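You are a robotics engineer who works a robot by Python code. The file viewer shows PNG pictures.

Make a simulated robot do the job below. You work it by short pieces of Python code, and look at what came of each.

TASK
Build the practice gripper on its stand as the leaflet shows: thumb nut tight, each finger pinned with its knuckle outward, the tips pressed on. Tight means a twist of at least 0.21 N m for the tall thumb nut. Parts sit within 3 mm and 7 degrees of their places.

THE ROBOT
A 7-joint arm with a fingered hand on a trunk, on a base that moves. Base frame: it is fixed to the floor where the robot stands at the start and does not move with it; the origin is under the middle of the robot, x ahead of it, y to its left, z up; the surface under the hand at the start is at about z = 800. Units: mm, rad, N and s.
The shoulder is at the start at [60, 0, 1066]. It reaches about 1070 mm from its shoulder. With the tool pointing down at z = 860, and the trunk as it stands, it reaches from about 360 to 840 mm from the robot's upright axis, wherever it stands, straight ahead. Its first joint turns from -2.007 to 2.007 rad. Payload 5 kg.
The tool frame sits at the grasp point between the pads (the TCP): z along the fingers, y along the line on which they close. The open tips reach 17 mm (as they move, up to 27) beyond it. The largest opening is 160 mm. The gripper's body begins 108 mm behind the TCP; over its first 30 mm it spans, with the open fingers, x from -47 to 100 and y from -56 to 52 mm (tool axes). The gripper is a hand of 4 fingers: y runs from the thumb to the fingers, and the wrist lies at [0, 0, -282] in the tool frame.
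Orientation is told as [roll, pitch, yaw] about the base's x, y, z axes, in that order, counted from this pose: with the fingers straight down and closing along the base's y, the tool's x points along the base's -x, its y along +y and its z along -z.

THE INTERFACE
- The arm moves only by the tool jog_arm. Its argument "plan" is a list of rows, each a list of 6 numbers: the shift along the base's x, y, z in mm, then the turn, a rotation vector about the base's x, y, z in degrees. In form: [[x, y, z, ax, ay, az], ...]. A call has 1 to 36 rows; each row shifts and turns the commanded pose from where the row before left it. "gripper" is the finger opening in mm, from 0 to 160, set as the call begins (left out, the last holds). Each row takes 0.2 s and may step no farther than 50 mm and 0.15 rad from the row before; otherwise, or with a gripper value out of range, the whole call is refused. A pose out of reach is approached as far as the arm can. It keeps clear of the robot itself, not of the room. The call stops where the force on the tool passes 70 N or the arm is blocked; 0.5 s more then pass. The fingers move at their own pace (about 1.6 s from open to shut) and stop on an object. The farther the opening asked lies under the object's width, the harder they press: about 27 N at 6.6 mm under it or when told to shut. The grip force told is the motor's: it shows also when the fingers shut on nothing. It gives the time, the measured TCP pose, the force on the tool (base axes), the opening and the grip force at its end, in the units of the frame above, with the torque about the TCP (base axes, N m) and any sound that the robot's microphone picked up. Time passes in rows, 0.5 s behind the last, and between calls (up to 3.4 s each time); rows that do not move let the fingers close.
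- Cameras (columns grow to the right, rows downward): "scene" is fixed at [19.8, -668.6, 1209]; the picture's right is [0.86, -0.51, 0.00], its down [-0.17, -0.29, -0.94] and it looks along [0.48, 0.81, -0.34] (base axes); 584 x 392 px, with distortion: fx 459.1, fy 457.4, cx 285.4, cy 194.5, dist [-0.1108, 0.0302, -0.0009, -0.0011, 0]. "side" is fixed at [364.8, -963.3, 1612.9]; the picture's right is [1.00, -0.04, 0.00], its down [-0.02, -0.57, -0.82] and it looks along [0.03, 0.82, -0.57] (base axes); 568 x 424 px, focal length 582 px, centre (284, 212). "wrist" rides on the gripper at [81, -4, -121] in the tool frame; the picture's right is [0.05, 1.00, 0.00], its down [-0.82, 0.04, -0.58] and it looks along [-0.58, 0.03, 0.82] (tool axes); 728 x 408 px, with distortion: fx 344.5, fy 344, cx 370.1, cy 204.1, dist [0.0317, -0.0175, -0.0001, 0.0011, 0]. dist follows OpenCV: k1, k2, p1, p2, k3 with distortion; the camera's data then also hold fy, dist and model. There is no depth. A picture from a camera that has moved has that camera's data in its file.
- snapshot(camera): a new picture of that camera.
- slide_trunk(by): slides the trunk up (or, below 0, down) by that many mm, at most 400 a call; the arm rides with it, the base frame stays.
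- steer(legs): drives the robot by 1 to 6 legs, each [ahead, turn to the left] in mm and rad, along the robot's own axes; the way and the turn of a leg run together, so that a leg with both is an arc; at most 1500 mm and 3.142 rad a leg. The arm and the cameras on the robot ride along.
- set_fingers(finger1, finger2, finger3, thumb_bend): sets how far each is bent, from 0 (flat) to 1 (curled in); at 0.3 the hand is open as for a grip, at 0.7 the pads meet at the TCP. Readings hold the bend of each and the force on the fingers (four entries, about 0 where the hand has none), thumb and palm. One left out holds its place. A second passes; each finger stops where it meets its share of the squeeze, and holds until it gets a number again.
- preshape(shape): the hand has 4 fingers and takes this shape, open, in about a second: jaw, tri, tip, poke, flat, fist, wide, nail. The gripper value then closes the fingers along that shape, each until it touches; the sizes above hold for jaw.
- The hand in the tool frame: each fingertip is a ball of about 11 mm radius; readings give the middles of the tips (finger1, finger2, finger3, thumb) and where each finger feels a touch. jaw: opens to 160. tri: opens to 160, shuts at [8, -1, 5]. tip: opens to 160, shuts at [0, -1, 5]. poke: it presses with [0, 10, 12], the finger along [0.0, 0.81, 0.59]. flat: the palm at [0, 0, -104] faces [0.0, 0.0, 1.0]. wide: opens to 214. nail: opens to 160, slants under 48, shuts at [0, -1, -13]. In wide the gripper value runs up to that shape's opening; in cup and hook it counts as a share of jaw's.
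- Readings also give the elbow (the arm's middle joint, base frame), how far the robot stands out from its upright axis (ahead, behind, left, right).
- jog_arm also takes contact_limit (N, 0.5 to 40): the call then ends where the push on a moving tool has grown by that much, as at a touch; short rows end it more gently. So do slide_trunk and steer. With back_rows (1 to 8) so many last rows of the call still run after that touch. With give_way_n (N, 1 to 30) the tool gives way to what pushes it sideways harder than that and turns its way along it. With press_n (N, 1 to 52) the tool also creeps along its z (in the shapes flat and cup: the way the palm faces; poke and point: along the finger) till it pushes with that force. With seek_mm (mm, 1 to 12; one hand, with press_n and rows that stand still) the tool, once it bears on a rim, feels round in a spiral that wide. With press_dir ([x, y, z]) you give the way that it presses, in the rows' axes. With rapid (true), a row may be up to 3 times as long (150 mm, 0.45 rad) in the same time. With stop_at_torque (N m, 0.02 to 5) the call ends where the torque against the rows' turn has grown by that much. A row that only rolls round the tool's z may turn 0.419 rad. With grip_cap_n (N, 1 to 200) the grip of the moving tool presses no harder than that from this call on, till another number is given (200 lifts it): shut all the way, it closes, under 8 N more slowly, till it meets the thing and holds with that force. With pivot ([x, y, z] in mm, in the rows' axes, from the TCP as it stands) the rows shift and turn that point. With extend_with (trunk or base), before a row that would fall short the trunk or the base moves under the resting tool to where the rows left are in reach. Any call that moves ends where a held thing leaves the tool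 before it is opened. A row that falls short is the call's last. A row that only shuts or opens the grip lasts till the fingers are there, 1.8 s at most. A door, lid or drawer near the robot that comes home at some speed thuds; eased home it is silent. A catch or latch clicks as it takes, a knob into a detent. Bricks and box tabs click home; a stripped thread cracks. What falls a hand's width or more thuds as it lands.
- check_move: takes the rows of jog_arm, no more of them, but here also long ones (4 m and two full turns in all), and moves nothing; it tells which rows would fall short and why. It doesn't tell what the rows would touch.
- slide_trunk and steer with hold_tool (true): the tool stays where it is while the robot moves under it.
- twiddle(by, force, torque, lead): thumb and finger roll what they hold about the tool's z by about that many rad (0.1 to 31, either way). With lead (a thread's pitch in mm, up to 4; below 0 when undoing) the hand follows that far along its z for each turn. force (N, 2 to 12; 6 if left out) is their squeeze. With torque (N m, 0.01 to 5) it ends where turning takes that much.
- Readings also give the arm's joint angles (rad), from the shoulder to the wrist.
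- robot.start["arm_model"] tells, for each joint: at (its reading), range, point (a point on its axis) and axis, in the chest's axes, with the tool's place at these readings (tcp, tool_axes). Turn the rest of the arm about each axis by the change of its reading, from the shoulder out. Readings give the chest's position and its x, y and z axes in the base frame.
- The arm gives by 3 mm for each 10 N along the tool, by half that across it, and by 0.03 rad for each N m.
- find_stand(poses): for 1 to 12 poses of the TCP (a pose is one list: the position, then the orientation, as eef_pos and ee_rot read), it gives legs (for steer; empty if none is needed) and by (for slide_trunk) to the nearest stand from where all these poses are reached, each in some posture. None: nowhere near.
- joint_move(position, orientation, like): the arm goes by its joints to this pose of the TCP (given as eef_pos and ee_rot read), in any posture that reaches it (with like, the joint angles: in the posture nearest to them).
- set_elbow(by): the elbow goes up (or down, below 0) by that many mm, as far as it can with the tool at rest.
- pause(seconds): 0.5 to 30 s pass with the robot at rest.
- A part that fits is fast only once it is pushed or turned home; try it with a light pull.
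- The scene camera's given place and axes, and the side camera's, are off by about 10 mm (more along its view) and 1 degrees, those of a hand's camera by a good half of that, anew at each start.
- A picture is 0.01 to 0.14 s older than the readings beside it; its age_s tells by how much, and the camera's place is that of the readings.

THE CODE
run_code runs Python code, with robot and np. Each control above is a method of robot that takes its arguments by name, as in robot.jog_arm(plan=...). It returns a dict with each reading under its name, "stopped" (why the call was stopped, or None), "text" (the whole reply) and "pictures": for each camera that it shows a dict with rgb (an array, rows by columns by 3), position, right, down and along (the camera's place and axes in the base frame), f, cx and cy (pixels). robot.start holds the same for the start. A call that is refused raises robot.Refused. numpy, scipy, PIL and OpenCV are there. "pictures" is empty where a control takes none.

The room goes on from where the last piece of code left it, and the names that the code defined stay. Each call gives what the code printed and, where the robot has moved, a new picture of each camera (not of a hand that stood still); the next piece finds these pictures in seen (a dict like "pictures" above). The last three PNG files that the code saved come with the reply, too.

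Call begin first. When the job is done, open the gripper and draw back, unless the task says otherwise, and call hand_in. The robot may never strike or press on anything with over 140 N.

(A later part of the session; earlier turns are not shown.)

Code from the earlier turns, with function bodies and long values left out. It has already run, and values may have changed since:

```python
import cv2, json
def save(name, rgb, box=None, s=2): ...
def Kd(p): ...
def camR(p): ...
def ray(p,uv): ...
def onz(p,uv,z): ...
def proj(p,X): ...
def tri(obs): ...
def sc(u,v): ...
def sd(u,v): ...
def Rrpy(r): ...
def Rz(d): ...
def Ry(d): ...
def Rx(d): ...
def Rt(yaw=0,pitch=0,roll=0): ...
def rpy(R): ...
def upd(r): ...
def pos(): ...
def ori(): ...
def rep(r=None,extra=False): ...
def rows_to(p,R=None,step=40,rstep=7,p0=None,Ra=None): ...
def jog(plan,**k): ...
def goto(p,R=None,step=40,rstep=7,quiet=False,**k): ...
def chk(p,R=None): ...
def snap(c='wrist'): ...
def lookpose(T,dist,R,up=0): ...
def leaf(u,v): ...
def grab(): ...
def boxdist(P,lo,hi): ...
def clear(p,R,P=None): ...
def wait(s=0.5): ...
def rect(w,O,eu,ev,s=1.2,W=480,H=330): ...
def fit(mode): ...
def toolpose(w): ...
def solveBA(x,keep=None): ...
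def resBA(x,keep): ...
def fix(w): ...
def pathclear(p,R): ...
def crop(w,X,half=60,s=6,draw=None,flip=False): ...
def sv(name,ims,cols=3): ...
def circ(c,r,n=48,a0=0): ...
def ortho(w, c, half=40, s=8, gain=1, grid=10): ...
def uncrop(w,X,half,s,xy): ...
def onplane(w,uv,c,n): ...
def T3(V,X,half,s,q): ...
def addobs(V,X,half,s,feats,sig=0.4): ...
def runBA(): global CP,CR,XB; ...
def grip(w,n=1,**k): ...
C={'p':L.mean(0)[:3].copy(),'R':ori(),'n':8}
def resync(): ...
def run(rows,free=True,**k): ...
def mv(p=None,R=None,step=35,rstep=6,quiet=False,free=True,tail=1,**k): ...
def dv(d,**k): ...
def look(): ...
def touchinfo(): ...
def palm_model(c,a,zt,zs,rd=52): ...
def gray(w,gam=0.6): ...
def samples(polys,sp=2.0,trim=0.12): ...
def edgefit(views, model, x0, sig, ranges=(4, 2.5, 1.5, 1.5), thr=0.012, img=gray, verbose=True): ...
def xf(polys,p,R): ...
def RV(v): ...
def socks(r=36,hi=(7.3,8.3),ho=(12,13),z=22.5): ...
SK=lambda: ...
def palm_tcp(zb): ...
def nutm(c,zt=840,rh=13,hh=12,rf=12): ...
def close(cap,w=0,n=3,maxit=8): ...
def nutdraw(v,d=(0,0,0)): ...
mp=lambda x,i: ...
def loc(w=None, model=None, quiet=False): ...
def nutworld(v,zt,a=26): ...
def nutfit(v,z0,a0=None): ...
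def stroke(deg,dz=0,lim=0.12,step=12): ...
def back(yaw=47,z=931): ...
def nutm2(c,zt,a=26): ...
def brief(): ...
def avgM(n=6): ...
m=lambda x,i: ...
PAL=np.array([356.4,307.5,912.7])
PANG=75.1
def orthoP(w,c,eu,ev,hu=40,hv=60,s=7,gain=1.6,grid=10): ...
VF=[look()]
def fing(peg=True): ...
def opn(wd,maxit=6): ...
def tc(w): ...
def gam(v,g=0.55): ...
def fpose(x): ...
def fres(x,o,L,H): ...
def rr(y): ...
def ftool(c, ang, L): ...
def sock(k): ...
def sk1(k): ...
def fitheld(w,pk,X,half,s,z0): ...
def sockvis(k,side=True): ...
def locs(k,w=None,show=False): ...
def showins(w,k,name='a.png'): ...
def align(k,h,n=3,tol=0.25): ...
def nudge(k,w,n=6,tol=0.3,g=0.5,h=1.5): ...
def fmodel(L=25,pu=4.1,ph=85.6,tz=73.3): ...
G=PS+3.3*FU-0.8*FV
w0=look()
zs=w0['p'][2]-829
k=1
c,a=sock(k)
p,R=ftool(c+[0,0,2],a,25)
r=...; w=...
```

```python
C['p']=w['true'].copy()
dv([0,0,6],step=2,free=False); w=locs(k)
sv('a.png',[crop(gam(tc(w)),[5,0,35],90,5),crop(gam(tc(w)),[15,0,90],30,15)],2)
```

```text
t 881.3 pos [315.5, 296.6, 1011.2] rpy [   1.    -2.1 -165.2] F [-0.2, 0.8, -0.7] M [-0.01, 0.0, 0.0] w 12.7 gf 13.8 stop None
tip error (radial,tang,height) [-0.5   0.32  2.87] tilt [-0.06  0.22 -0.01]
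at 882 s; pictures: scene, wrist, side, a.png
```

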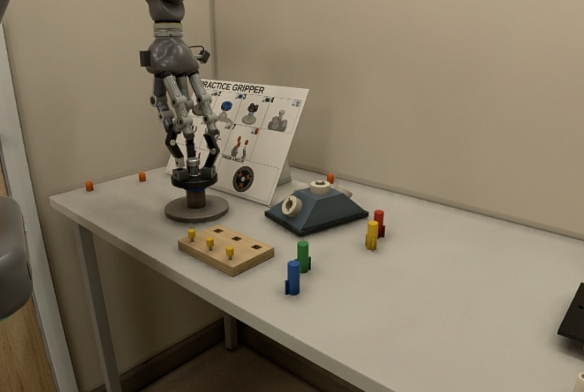

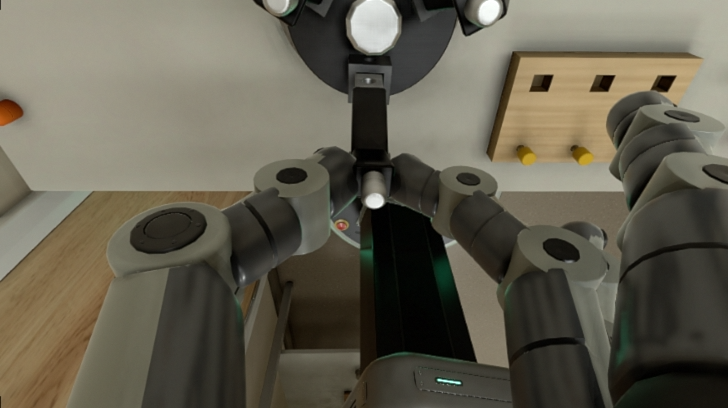

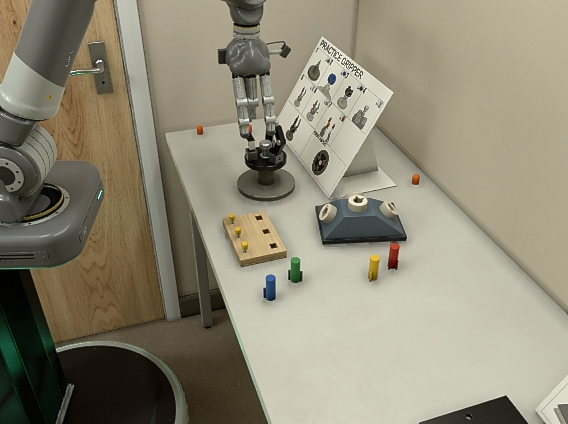

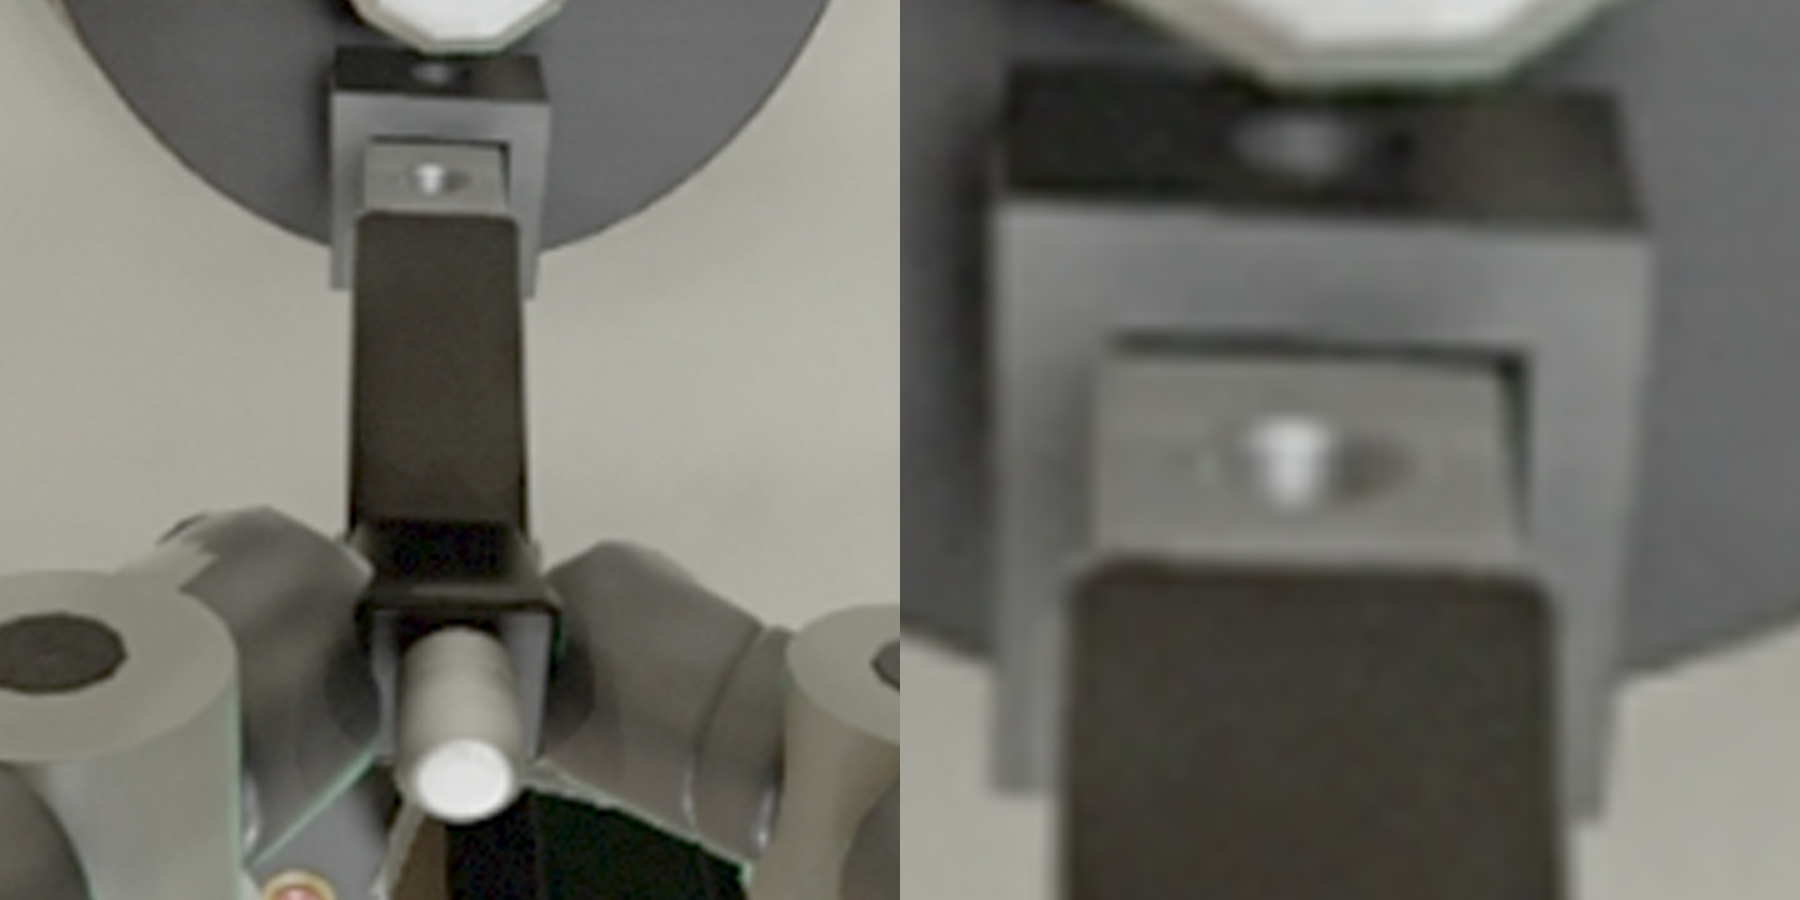

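```python
FH_p,FH_R=fitheld(w,{'bl':(368,143),'br':(501,149),'h':(437,179),'sl':(357,209),'sr':(518,215),'tl':(358,596),'tr':(562,602),'peg':(463,777)},[5,0,35],90,5,70.4)
w=locs(k,w); C['p']=w['true'].copy()
p,R=ftool(c+Rz(a)@[0.35,0,0]+[0,0,2],a,25); mv(p,R,step=2,free=False); w=locs(k)
for i in range(5):
    e=w['e']-[0.35,0,1.5]
    if np.abs(e[:2]).max()<0.35: break
    run([list(-0.5*(Rz(a)@e))+[0,0,0],[0]*6],free=False); w=locs(k)
C['p']=w['true'].copy()
showins(w,k,'b.png')
r=dv([0,0,-7],step=0.5,contact_limit=2.0,tail=0,free=False); w=locs(k); showins(w,k)
```

```text
held [ 9.79 -1.85 69.84  1.31  2.29 -0.22] [ 1.7 -0.8 -2.2 -1.5 -0.1  0.4  0.8  3.   0.6  3.1 -0.1  1.2  0.6  1.1 -0.6 -3.5 -1.4]
tip error (radial,tang,height) [-1.16 -0.68  4.  ] tilt [-0.18  0.29 -0.16]
t 882.5 pos [313.6, 297.2, 1010.3] rpy [   1.5   -2.3 -165.4] F [-0.2, -0.1, -1.1] M [0.02, 0.0, -0.02] w 12.7 gf 13.9 stop None
tip error (radial,tang,height) [1.02 0.5  1.97] tilt [ 0.23 -0.09 -0.15]
tip error (radial,tang,height) [1.03 0.52 1.85] tilt [ 0.23 -0.08 -0.15]
tip error (radial,tang,height) [ 0.32 -0.31  1.45] tilt [ 0.21 -0.09 -0.14]
t 888.2 pos [313.9, 295.9, 1002.8] rpy [   1.6   -2.4 -165.3] F [0.2, -0.6, -1.3] M [0.03, 0.01, -0.02] w 11.0 gf 14.1 stop None
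tip error (radial,tang,height) [ 0.69 -0.43 -5.54] tilt [ 0.3  -0.09 -0.19]
at 889 s; pictures: scene, wrist, side, b.png, a.png
```

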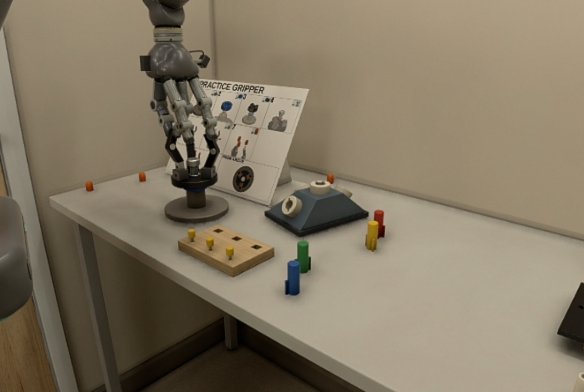

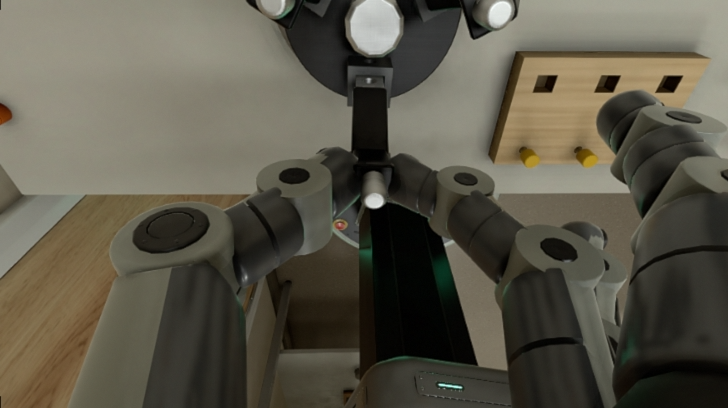

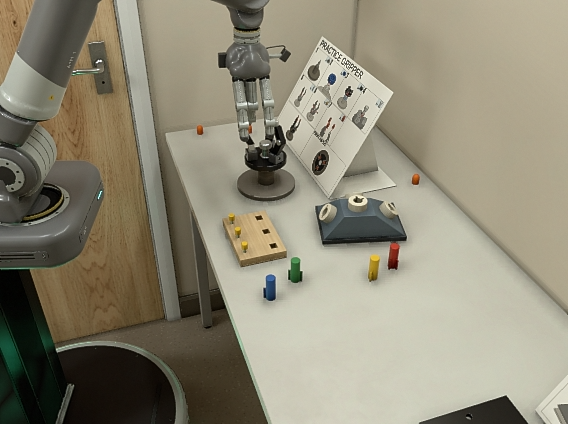

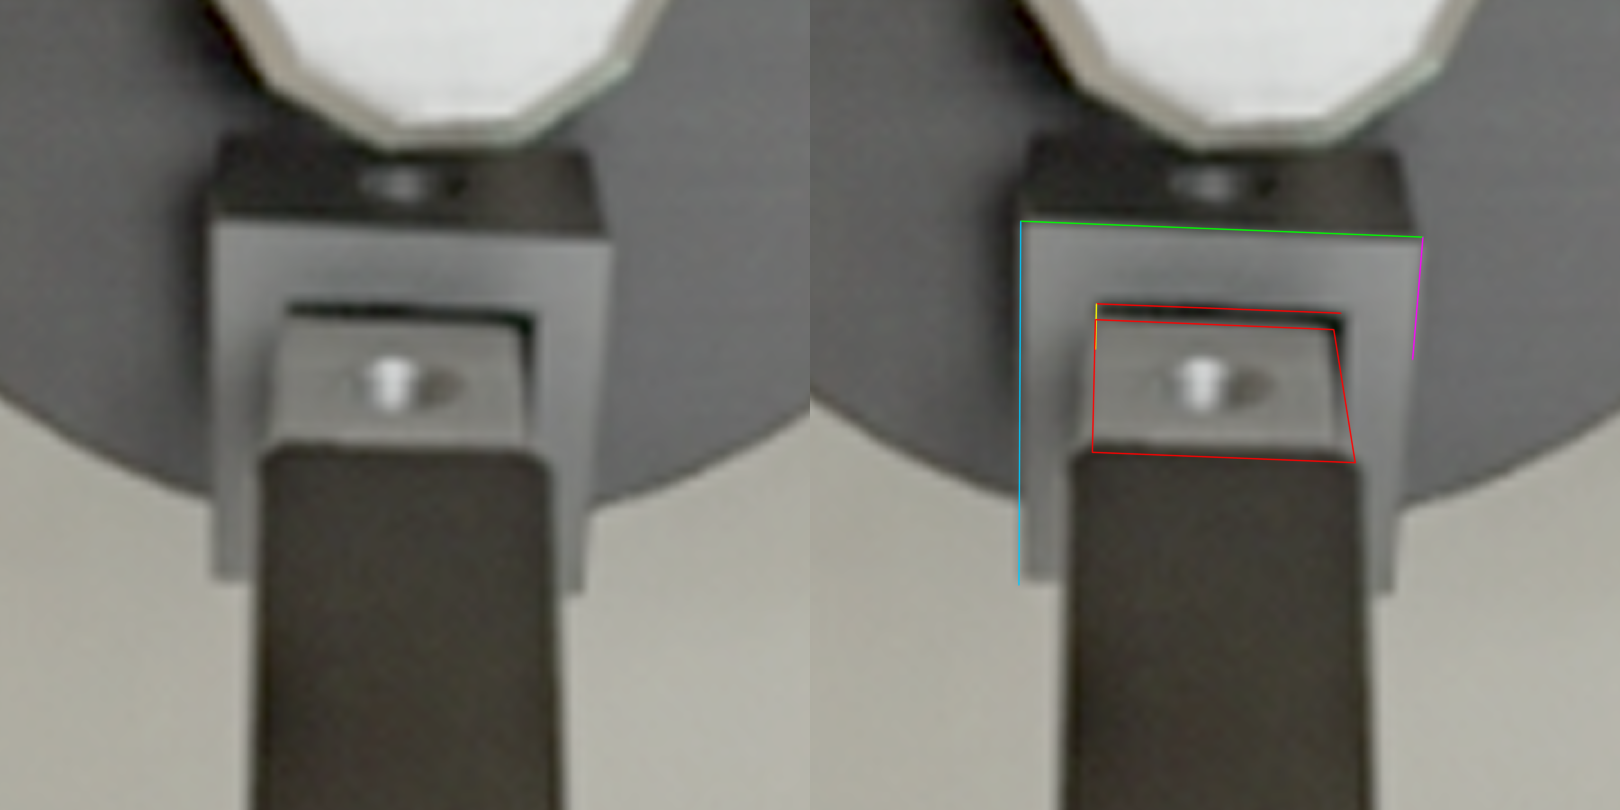

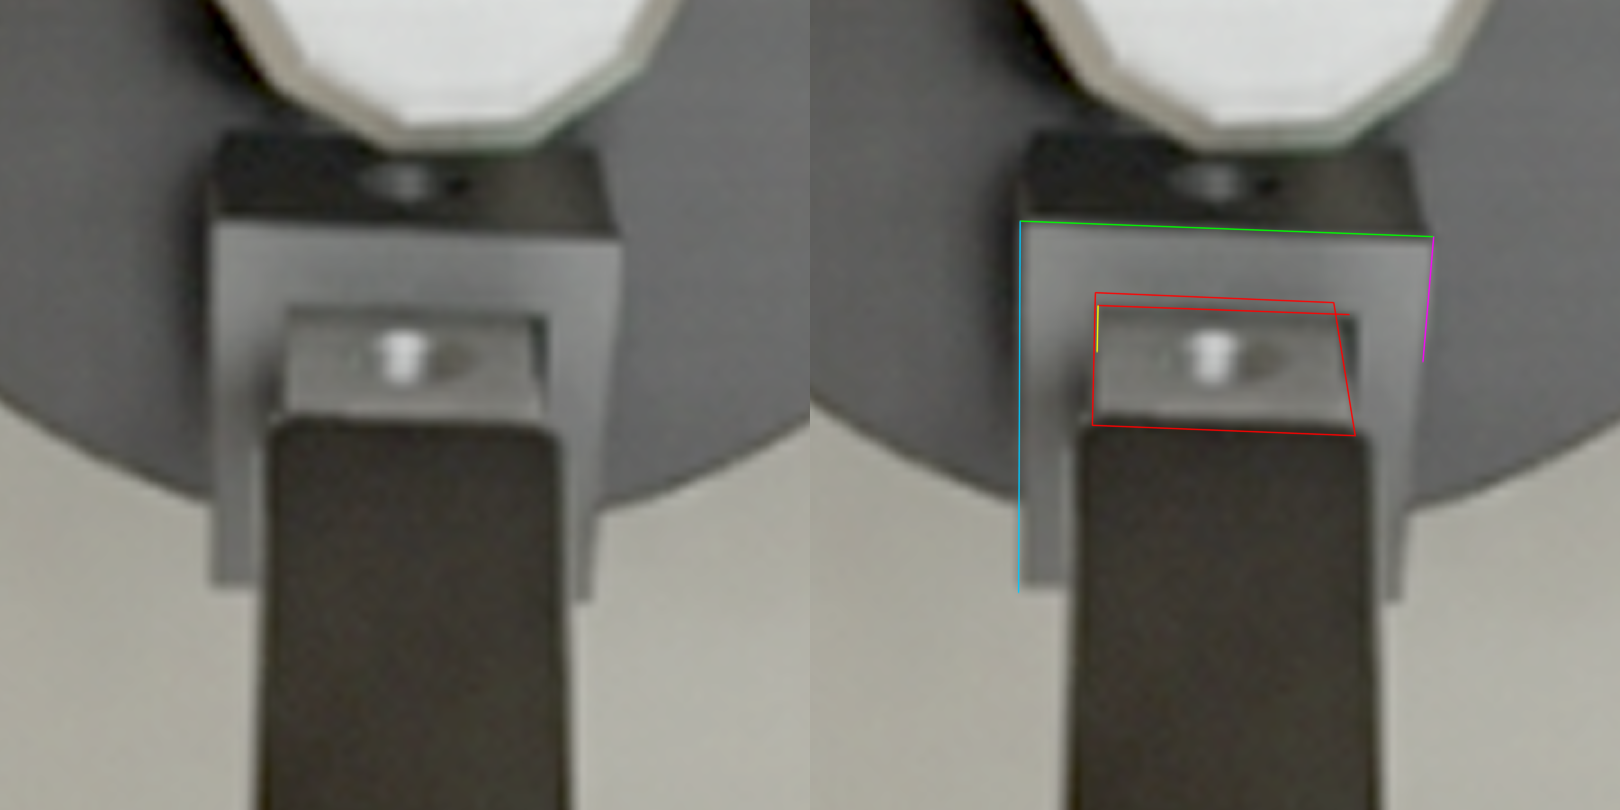

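```python
r=dv([0,0,-19],step=0.8,contact_limit=4,tail=0,free=False); w=locs(k)
opn(32); w=locs(k); showins(w,k)
dv([0,0,70],step=10)
mv([260,230,1060],Rt(-75),rstep=6); mv([240,270,1060],Rt(15),rstep=6)
def pinframe(k):
    a=PANG+120*k; ur=Rz(a)@np.array([1.,0,0]); return PAL+ur*48.35-[0,0,11.0],ur,a
H,ur,a=pinframe(1)
for kk in range(3):
    H,ur,a=pinframe(kk); R=Rt(a+180,-45); p=H+ur*45; print(kk,p,clear(p,R))
    print(robot.find_stand(poses=[list(map(float,np.r_[p,rpy(R)])),list(map(float,np.r_[H,rpy(R)]))])['text'])
```

```text
t 894.3 pos [313.5, 297.0, 984.4] rpy [   1.6   -2.4 -165.3] F [0.3, 0.0, 1.9] M [0.0, 0.01, -0.03] w 11.0 gf 13.6 stop stopped in row 24: the force on the tool changed by as much as was asked; the commanded pose now lies on the row's line, as far along as the tool got
tip error (radial,tang,height) [  0.04  -0.06 -23.46] tilt [ 0.23 -0.09 -0.12]
t 896.5 pos [313.4, 297.1, 984.0] rpy [   1.6   -2.4 -165.3] F [0.6, 0.0, -0.2] M [0.01, 0.0, 0.01] w 31.3 gf 0.0 stop None
['mean force: [0.07, -0.14, 0.57]', 'width: 31.3', 'finger_force: 0.0', 'finger forces: [0.1, 0.0, 0.0, 0.0, 0.1, 0.0]', 'fingertips: [[29.6, 124.0, -15.0], [-0.2, 26.0, 5.2], [-29.8, 114.2, -6.0], [0.0, -27.9, 3.8]]']
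tip error (radial,tang,height) [  0.04  -0.2  -23.69] tilt [ 0.22 -0.09 -0.11]
t 898.9 pos [314.7, 297.0, 1055.4] rpy [   1.5   -2.2 -165.2] F [-1.3, -0.6, -0.4] M [0.01, 0.01, 0.01] w 31.3 gf 0.0 stop None
t 902.6 pos [259.8, 228.4, 1060.3] rpy [ -0.1  -0.4 -74.9] F [-0.3, -0.4, 0.0] M [-0.03, 0.01, 0.03] w 31.3 gf 0.0 stop None
t 906.0 pos [239.9, 269.6, 1060.7] rpy [ 0.  -0.2 15.2] F [-0.9, 0.0, 0.5] M [-0.04, -0.03, 0.03] w 31.3 gf 0.0 stop None
0 [380.4  397.71 901.7 ] 0.0
legs: [[0.0, 0.785], [212.1, 0.0], [0.0, -0.785]]
by: 0.0
1 [266.27 283.18 901.7 ] 201.83908174136099
legs: []
by: 100.0
2 [422.52 241.61 901.7 ] 4.788321889170016
legs: [[75.0, 0.0]]
by: 0.0
at 906 s; pictures: scene, wrist, side, a.png
```

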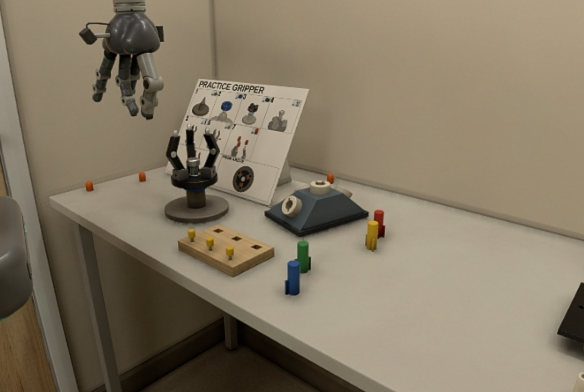

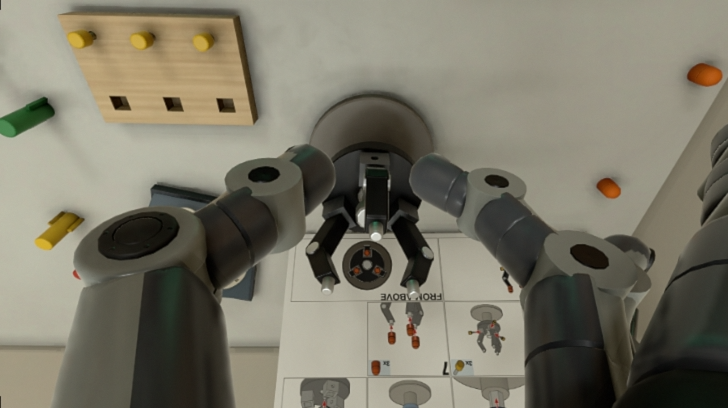

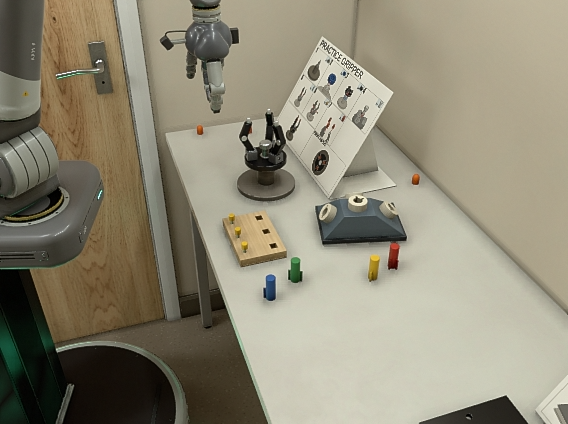

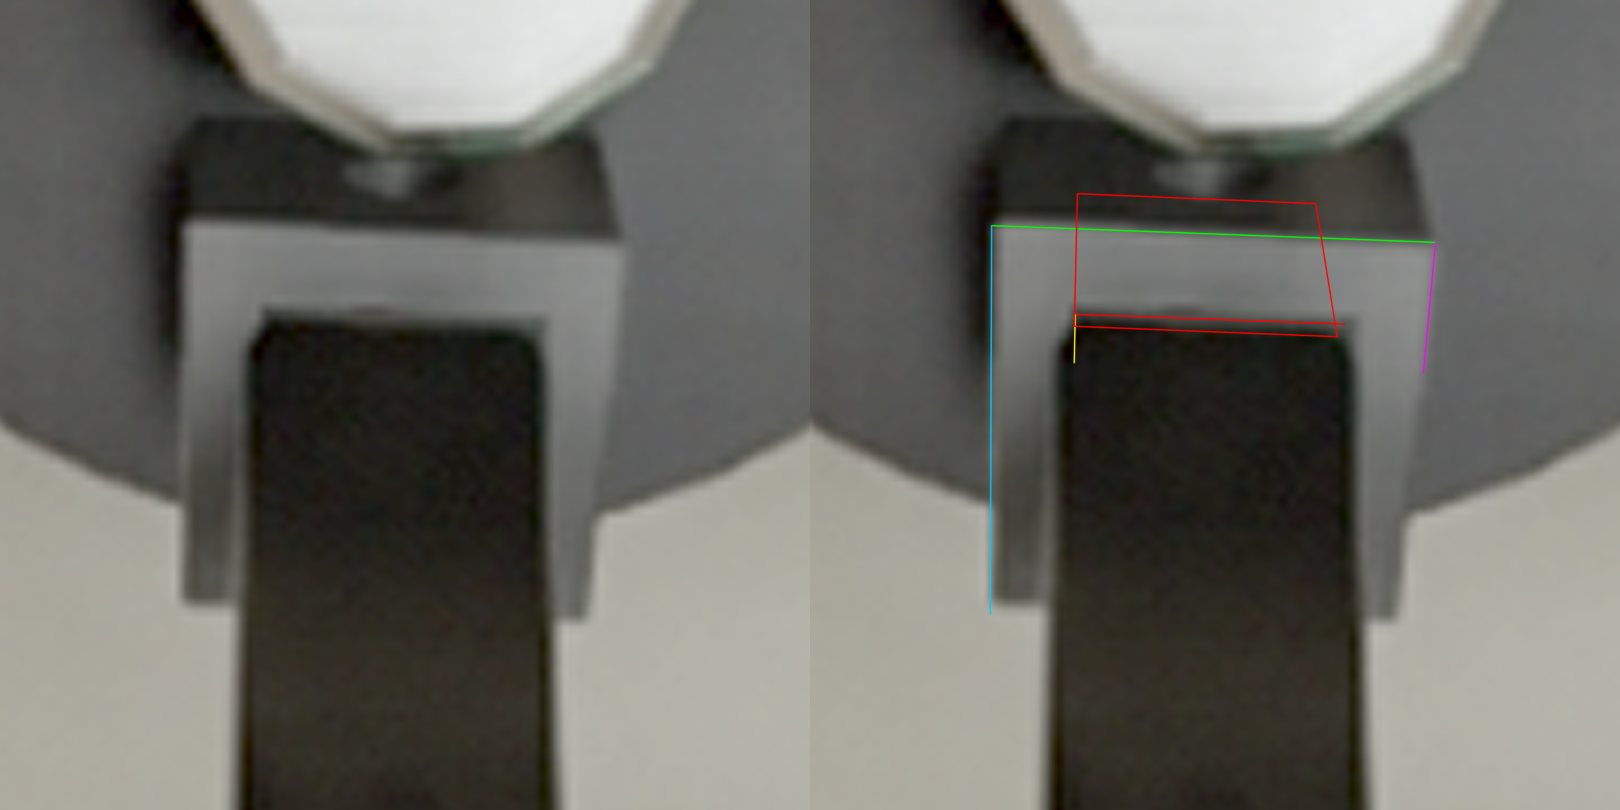

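```python
rep(extra=True)
H,ur,a=pinframe(1)
for pit in (-45,-40,-35):
    R=Rt(a+180,pit); print(pit); chk(H+ur*50+[0,0,5],R)
pN=XB['pN'];pM=XB['pM'];pS=XB['pS']
for yaw in (107,125,-73,17,-163):
    R=Rt(yaw,45); print(yaw,robot.find_stand(poses=[list(map(float,np.r_[pS,rpy(R)])),list(map(float,np.r_[pS+[0,0,60],rpy(R)]))])['text'].replace('\n',' '))
```

```text
t 906.0 pos [239.9, 269.6, 1060.7] rpy [ 0.  -0.2 15.2] F [-0.9, 0.0, 0.5] M [-0.04, -0.03, 0.03] w 31.3 gf 0.0 stop None
clock: 906.0
eef_pos: [239.9, 269.6, 1060.7]
ee_rot: [0.0, -0.004, 0.265]
force: [-0.9, 0.0, 0.5]
moment: [-0.04, -0.03, 0.03]
width: 31.3
finger_force: 0.0
shape: tip
bend: [0.02, 0.62, 0.09, 0.62]
finger forces: [0.0, 0.1, 0.0, 0.0, 0.1, 0.0]
fingertips: [[30.3, 124.6, -15.5], [-0.2, 26.0, 5.2], [-29.8, 114.2, -6.0], [0.0, -27.9, 3.8]]
joint angles: [0.593, 0.237, 1.41, 1.901, -0.665, 1.435, -1.347]
elbow: [-3.7, -22.5, 1443.0]
joints allow a turn about the tool's z of: [4.538, -1.92]
trunk travel left (down, up): [-678.0, 312.0]
robot x, y, heading: [-170.2, -1.8, -0.002]
stands out: [470.0, 302.0, 407.0, 345.0]
chest position: [-168.3, 0.5, 1069.7]
chest axes: [[1.0, -0.0026, 0.0001], [0.0026, 1.0, -0.0003], [-0.0001, 0.0003, 1.0]]
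-45
every row is in reach
fingertips at the last pose, as now bent (base frame): [[199.0, 395.0, 896.0], [259.0, 309.0, 902.0], [249.0, 397.0, 932.0], [272.0, 256.0, 903.0]]
-40
every row is in reach
fingertips at the last pose, as now bent (base frame): [[198.0, 395.0, 899.0], [259.0, 309.0, 902.0], [251.0, 398.0, 930.0], [272.0, 256.0, 903.0]]
-35
every row is in reach
fingertips at the last pose, as now bent (base frame): [[198.0, 395.0, 901.0], [259.0, 309.0, 901.0], [253.0, 398.0, 928.0], [271.0, 256.0, 903.0]]
107 legs: [] by: 0.0
125 legs: [] by: 0.0
-73 legs: [] by: 0.0
17 legs: [] by: 0.0
-163 legs: [[-75.0, 0.0]] by: 0.0
at 906 s; pictures: scene, wrist, side
```

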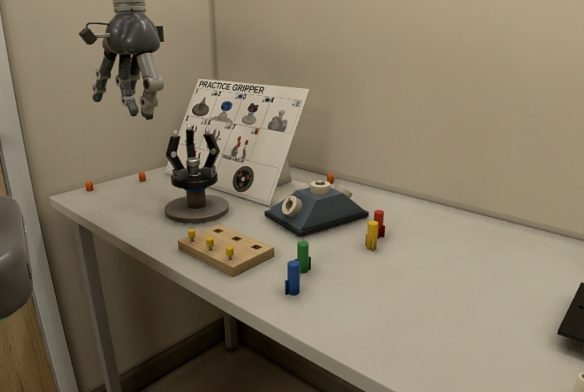

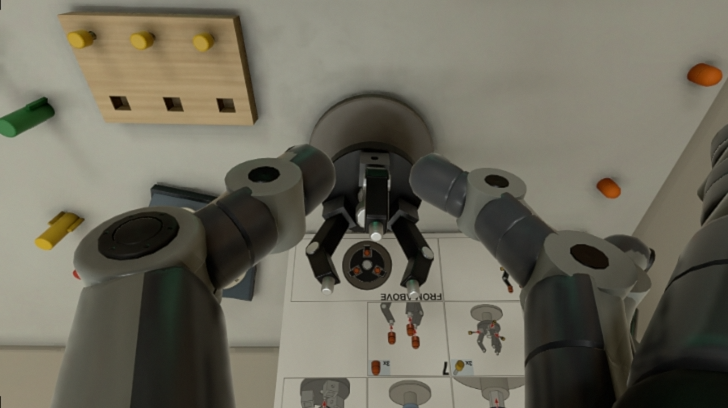

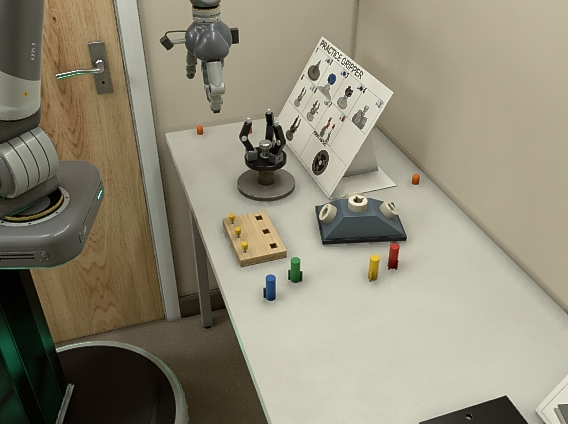

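```python
R=Rt(a+180,-45); p=H+ur*55+[0,0,5]
opn(44)
mv(p+ur*15+[0,0,110],R,rstep=4); mv(p,step=15); 
VH=[look()]
mv(H+ur*35+[0,0,-10],step=8); VH.append(look())
def facem(k,hz=-11.0,hr=3.5):
    a=np.linspace(0,2*np.pi,25); r=48.35
    return [q@Rz(120*k).T for q in [np.array([[r,-13.34,0],[r,13.34,0]]),np.array([[r,13.34,0],[r,13.34,-22.5]]),np.array([[r,-13.34,0],[r,-13.34,-22.5]]),np.array([[r,-13.34,-22.5],[r,13.34,-22.5]]),np.c_[r+0*a,hr*np.cos(a),hz+hr*np.sin(a)]]]
sv('a.png',[crop(gam(v),H,45,9,flip=True) for v in VH]+[crop(gam(v),H,45,9,draw=xf(facem(1),PAL,Rz(PANG)),flip=True) for v in VH],2)
```

```text
t 907.3 pos [240.1, 269.3, 1060.6] rpy [ 0.  -0.2 15. ] F [0.0, 0.3, -0.4] M [0.02, -0.01, -0.01] w 43.7 gf 0.1 stop None
['mean force: [0.03, -0.03, -0.22]', 'width: 43.7', 'finger_force: 0.1', 'finger forces: [0.1, 0.0, 0.0, 0.0, 0.1, 0.0]', 'fingertips: [[30.3, 124.6, -15.5], [0.4, 32.9, 6.2], [-29.8, 114.2, -6.0], [-0.7, -35.0, 3.7]]']
t 910.1 pos [242.7, 277.8, 1016.9] rpy [ -0.1 -44.9  14.9] F [0.6, 0.6, 0.7] M [-0.03, 0.0, 0.0] w 43.8 gf 0.1 stop None
!! off by [-5.22  0.82 49.3 ]
t 911.6 pos [251.4, 281.4, 956.0] rpy [ -0.1 -44.7  14.9] F [0.5, -0.2, -0.6] M [0.0, -0.01, -0.02] w 43.8 gf 0.0 stop None
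t 914.3 pos [275.1, 287.7, 891.6] rpy [ -0.2 -44.7  15. ] F [-0.4, -0.3, 0.7] M [0.02, 0.01, -0.02] w 43.8 gf 0.0 stop None
at 915 s; pictures: scene, wrist, side, a.png
```

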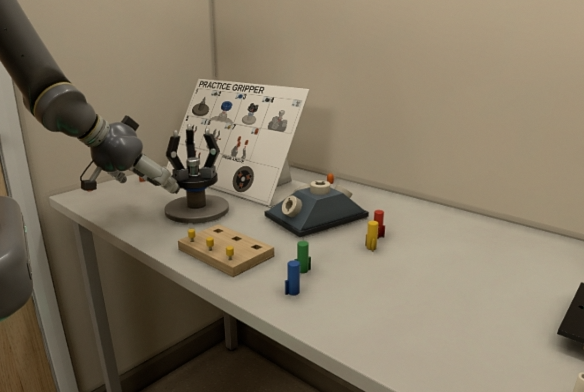

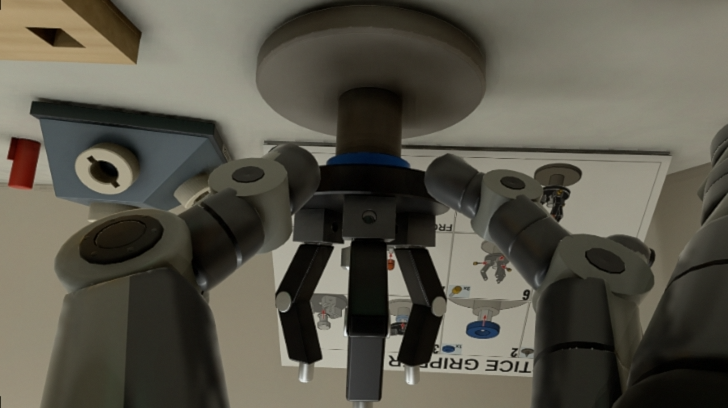

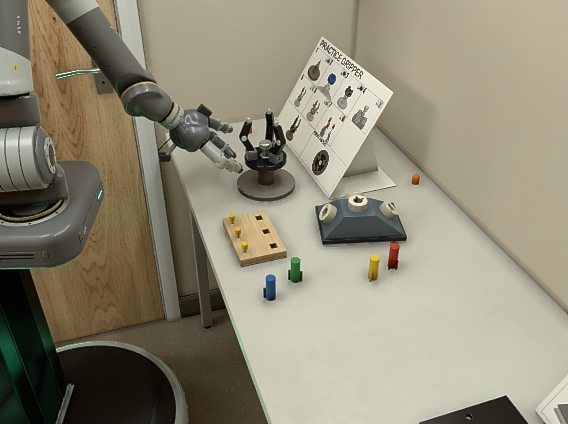

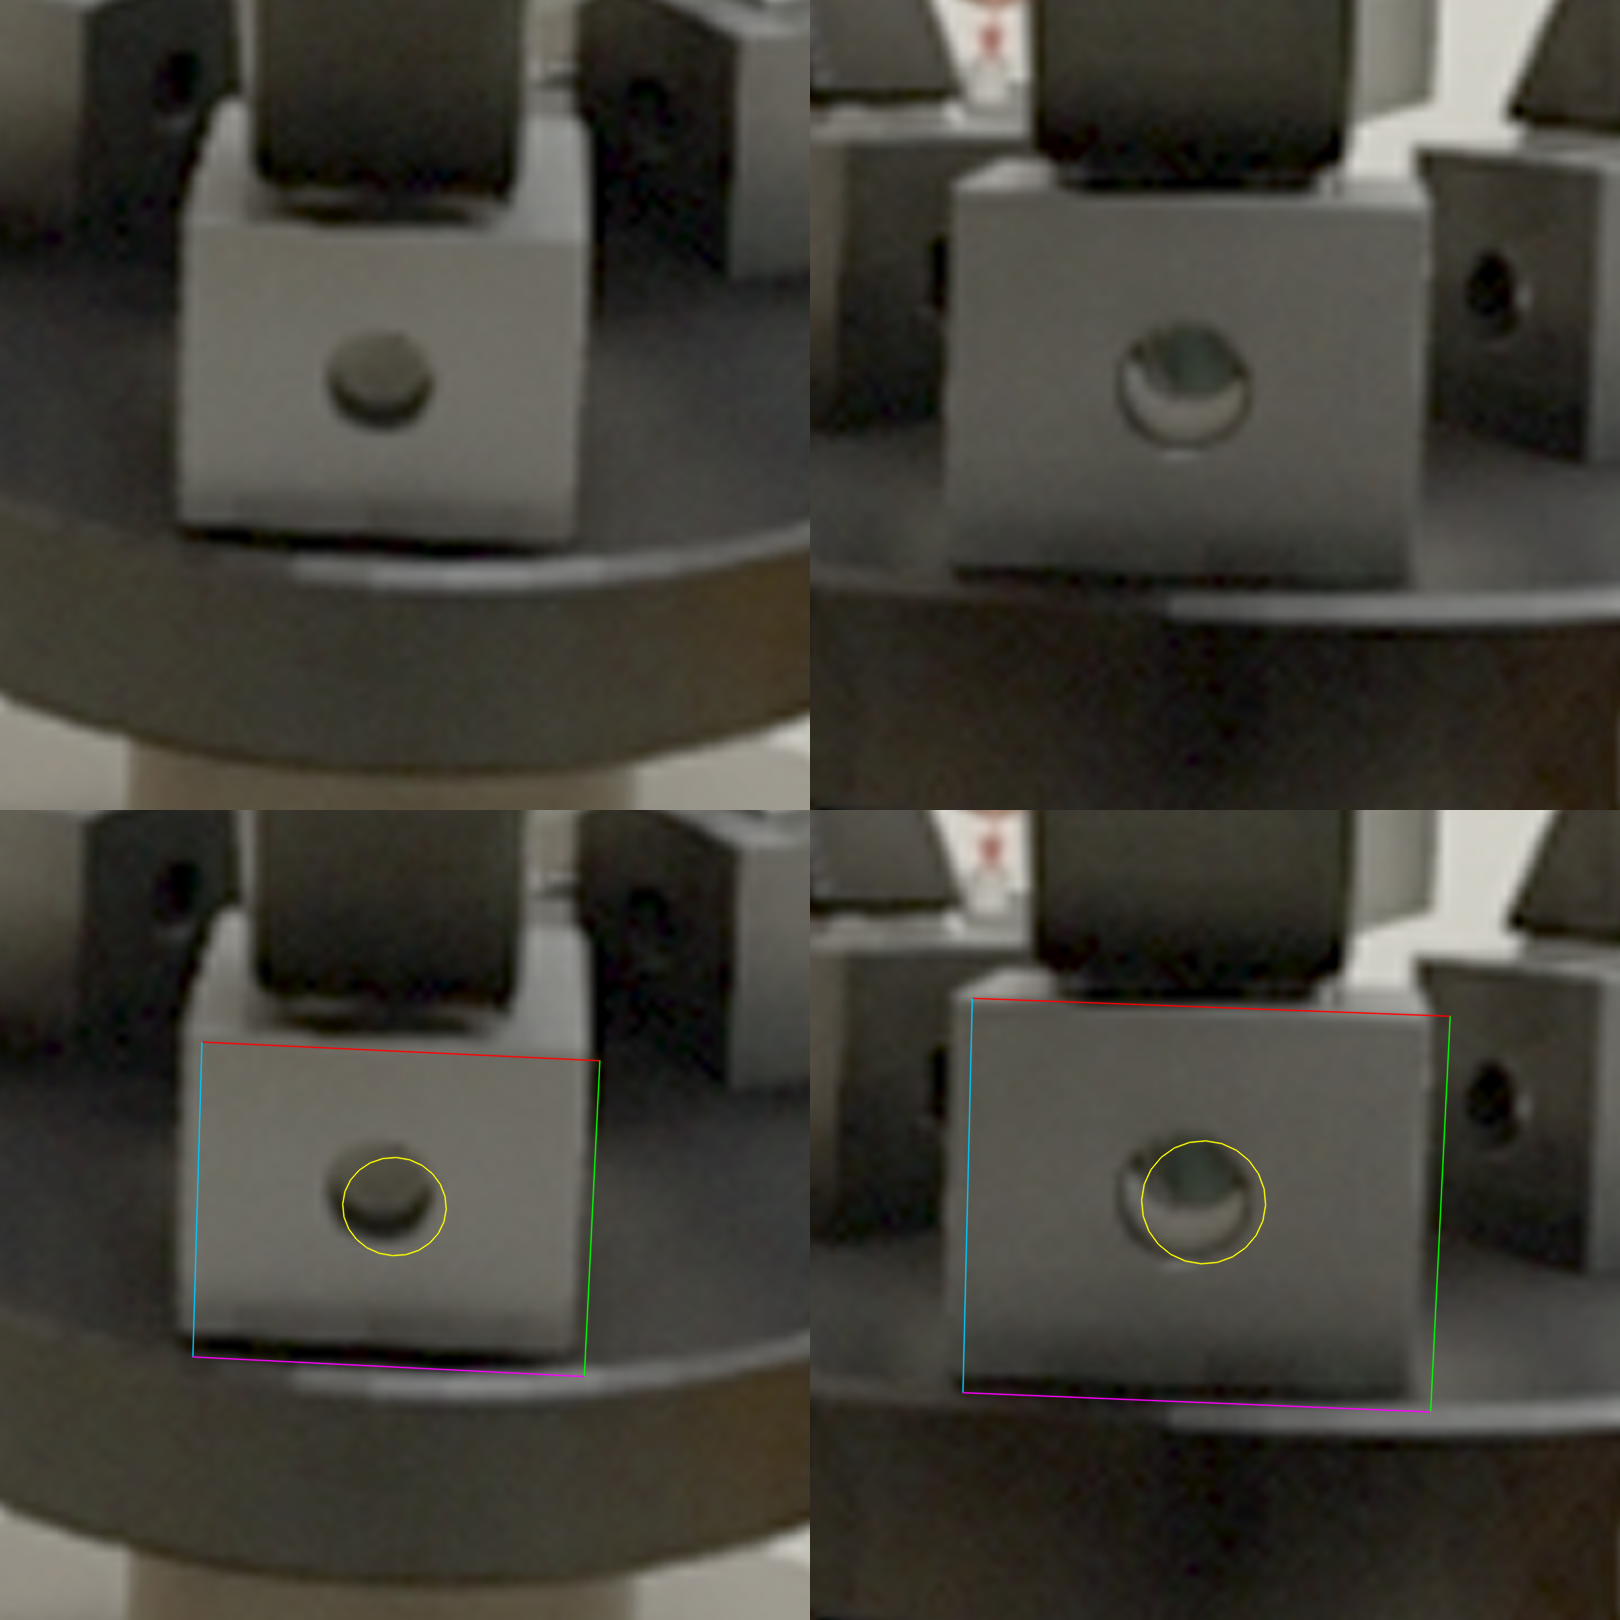

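```python
_run0=run
def run(rows,free=True,**k):
    r=_run0(rows,free=free,**k)
    t=[l for l in r['text'].split('\n') if any(s in l for s in('short','sound','heard','click','thud','crack','reach'))]
    if t: print('NOTE',t)
    if any('short' in l for l in t): resync(); r['short']=True
    return r
mv(H+ur*70+[0,0,0],step=10); mv(C['p']+[0,0,90],step=15)
mv([260,150,1010],Rt(40,-10),rstep=5); mv([300,30,980],Rt(75,20),rstep=5)
R=Rt(106.7,45); opn(30)
def pin_tcp(P,R,zc=838): return np.r_[P[:2],zc]-R@np.array([0,0,5.])
p=pin_tcp(pS,R); chk(p+[0,0,80],R)
mv(p+[0,0,80],R,rstep=4); mv(p+[0,0,35],step=12); rep(extra=True)
w=look()
def pinm(P,zt=842.4,rh=7,lh=14): return [circ([P[0],P[1],zt],rh-1),circ([P[0],P[1],zt-lh],rh),circ([P[0],P[1],820],3)]
sv('a.png',[crop(w,pS,40,7,draw=pinm(pS)),crop(VF[0],pS-[0,0,8],28,10,draw=pinm(pS)),crop(VF[1],pS-[0,0,8],28,10,draw=pinm(pS))])
```

```text
!! off by [24.56  7.83 -6.2 ]
NOTE ['out of reach, approached as far as the arm can: row 2 (row 2: joint 2, 4 at its end (1 is at the shoulder); short by 8.0 mm and 0.0 rad)']
t 915.6 pos [266.7, 284.5, 895.5] rpy [ -0.2 -44.7  15. ] F [0.0, -0.4, -0.3] M [-0.02, -0.02, 0.02] w 43.8 gf 0.0 stop None
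t 917.2 pos [266.0, 282.3, 985.9] rpy [ -0.2 -44.6  15. ] F [0.8, 0.4, -0.4] M [-0.03, 0.0, -0.06] w 43.8 gf 0.1 stop None
t 919.5 pos [260.0, 149.5, 1011.8] rpy [ 0.1 -9.9 40. ] F [-0.7, 0.8, -0.6] M [0.02, 0.02, -0.02] w 43.8 gf 0.0 stop None
t 922.0 pos [300.4, 28.6, 978.7] rpy [-0.1 20.  74.9] F [0.4, -0.3, -0.2] M [0.02, 0.0, 0.0] w 43.8 gf 0.1 stop None
t 923.7 pos [300.2, 29.1, 978.7] rpy [-0.2 20.  74.7] F [-0.5, 0.2, 0.3] M [0.01, 0.0, -0.01] w 29.2 gf 0.0 stop None
['mean force: [0.04, 0.01, -0.02]', 'width: 29.2', 'finger_force: 0.0', 'finger forces: [0.0, 0.0, 0.0, 0.1, 0.1, 0.0]', 'fingertips: [[30.3, 124.6, -15.5], [0.1, 25.8, 6.5], [-29.9, 120.9, -12.0], [-0.8, -27.2, 3.0]]']
every row is in reach
fingertips at the last pose, as now bent (base frame): [[191.0, -25.0, 953.0], [285.0, 10.0, 917.0], [183.0, 15.0, 908.0], [334.0, 27.0, 918.0]]
t 926.5 pos [307.8, 21.0, 918.8] rpy [ -0.3  45.2 106.7] F [-0.3, 0.1, -0.3] M [-0.01, 0.0, 0.02] w 29.3 gf 0.0 stop None
t 927.7 pos [308.6, 20.5, 874.9] rpy [ -0.3  45.2 106.7] F [0.6, 0.0, 0.0] M [-0.03, -0.02, -0.01] w 29.3 gf 0.0 stop None
t 927.7 pos [308.6, 20.5, 874.9] rpy [ -0.3  45.2 106.7] F [0.6, 0.0, 0.0] M [-0.03, -0.02, -0.01] w 29.3 gf 0.0 stop None
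clock: 927.7
eef_pos: [308.6, 20.5, 874.9]
ee_rot: [-0.005, 0.789, 1.862]
force: [0.6, 0.0, 0.0]
moment: [-0.03, -0.02, -0.01]
width: 29.3
finger_force: 0.0
shape: tip
bend: [0.02, 0.63, 0.02, 0.63]
finger forces: [0.0, 0.1, 0.1, 0.0, 0.1, 0.1]
fingertips: [[30.3, 124.6, -15.5], [0.1, 25.8, 6.5], [-30.7, 124.4, -15.6], [-0.8, -27.2, 3.0]]
joint angles: [0.34, 0.719, 1.019, 2.225, -1.874, 1.78, -2.459]
elbow: [157.4, -61.1, 1346.1]
joints allow a turn about the tool's z of: [6.109, -0.524]
trunk travel left (down, up): [-678.0, 312.0]
robot x, y, heading: [-170.2, -1.8, -0.002]
stands out: [547.0, 302.0, 345.0, 345.0]
chest position: [-167.9, 0.3, 1069.2]
chest axes: [[1.0, -0.0026, -0.0003], [0.0026, 1.0, -0.0001], [0.0003, 0.0001, 1.0]]
at 928 s; pictures: scene, wrist, side, a.png
```

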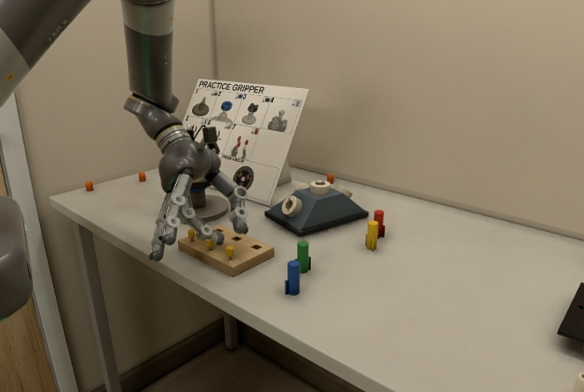

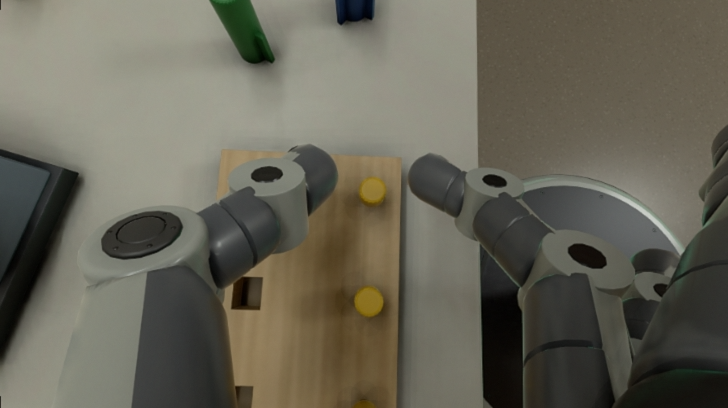

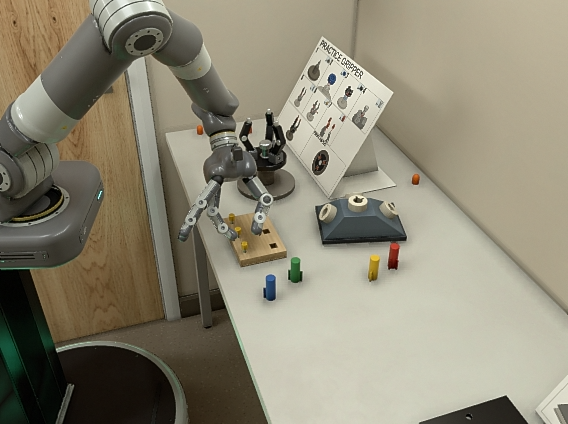

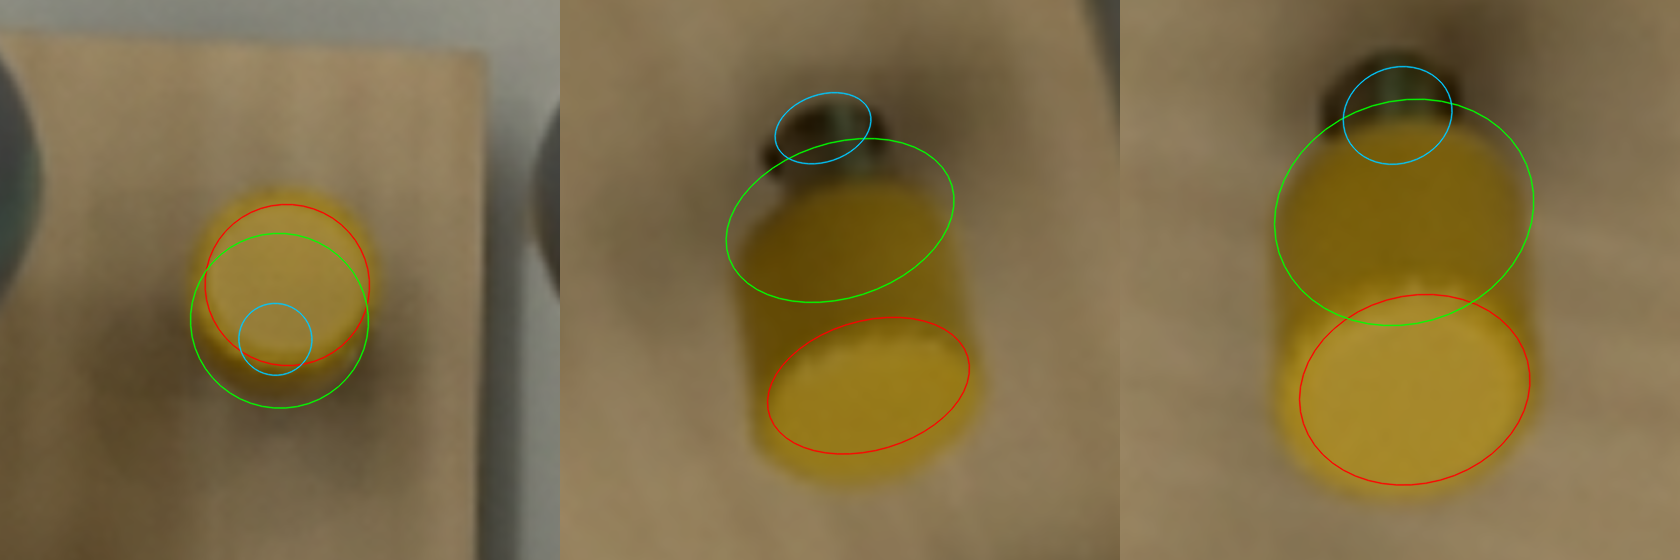

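```python
def yellow(w):
    f=w['rgb'].astype(np.float32); s=f.sum(2)+30
    return cv2.GaussianBlur((f[...,0]+f[...,1]-2*f[...,2])/s,(0,0),0.5)
def pinxy(w,P,zt=843.7):
    # silhouette of the head seen from nearly above: fit the upper rim
    mm=lambda x,i:[circ([x[0],x[1],zt-1.2],7,36)]
    return edgefit([w],mm,P[:2],[2,2],img=yellow,thr=0.03,ranges=(3,2,1.5))
xy=pinxy(w,pS); 
d=w['p']-C['p']
p=pin_tcp(np.r_[xy,0],R,839.2)-0.5*np.r_[d[:2],0]; print(d,p)
mv(p+[0,0,12],step=5); w=look(); xy2=pinxy(w,pS); print('pin rel tool',R.T@(np.r_[xy2,839.2+12]-w['p']))
mv(p,step=2,contact_limit=2.5); w=look(); xy2=pinxy(w,pS); print('pin rel tool',R.T@(np.r_[xy2,839.2]-w['p']))
sv('a.png',[crop(w,pS,60,7,draw=pinm(np.r_[xy2,0],843.7,7,13)+[w['p']+w['R']@[0,0,5]])])
```

```text
fit [308.35  16.62] n 35 med px 0.2378231281830497 sd [0.05 0.06]
[ 1.    0.26 -0.8 ] [306.83  19.88 842.74]
t 929.6 pos [307.0, 18.5, 855.1] rpy [ -0.4  45.1 106.5] F [0.3, 0.8, -0.7] M [-0.02, 0.02, -0.02] w 29.3 gf 0.1 stop None
fit [307.75  15.17] n 35 med px 0.19749395343180132 sd [0.04 0.05]
pin rel tool [0.03 0.83 5.42]
t 931.8 pos [307.9, 21.0, 840.4] rpy [ -0.4  45.1 106.5] F [0.1, 0.0, -0.4] M [0.01, 0.04, -0.04] w 29.3 gf 0.1 stop None
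fit [308.44  17.11] n 36 med px 0.16293460756503958 sd [0.04 0.04]
pin rel tool [0.75 0.17 3.89]
at 932 s; pictures: scene, wrist, side, a.png
```

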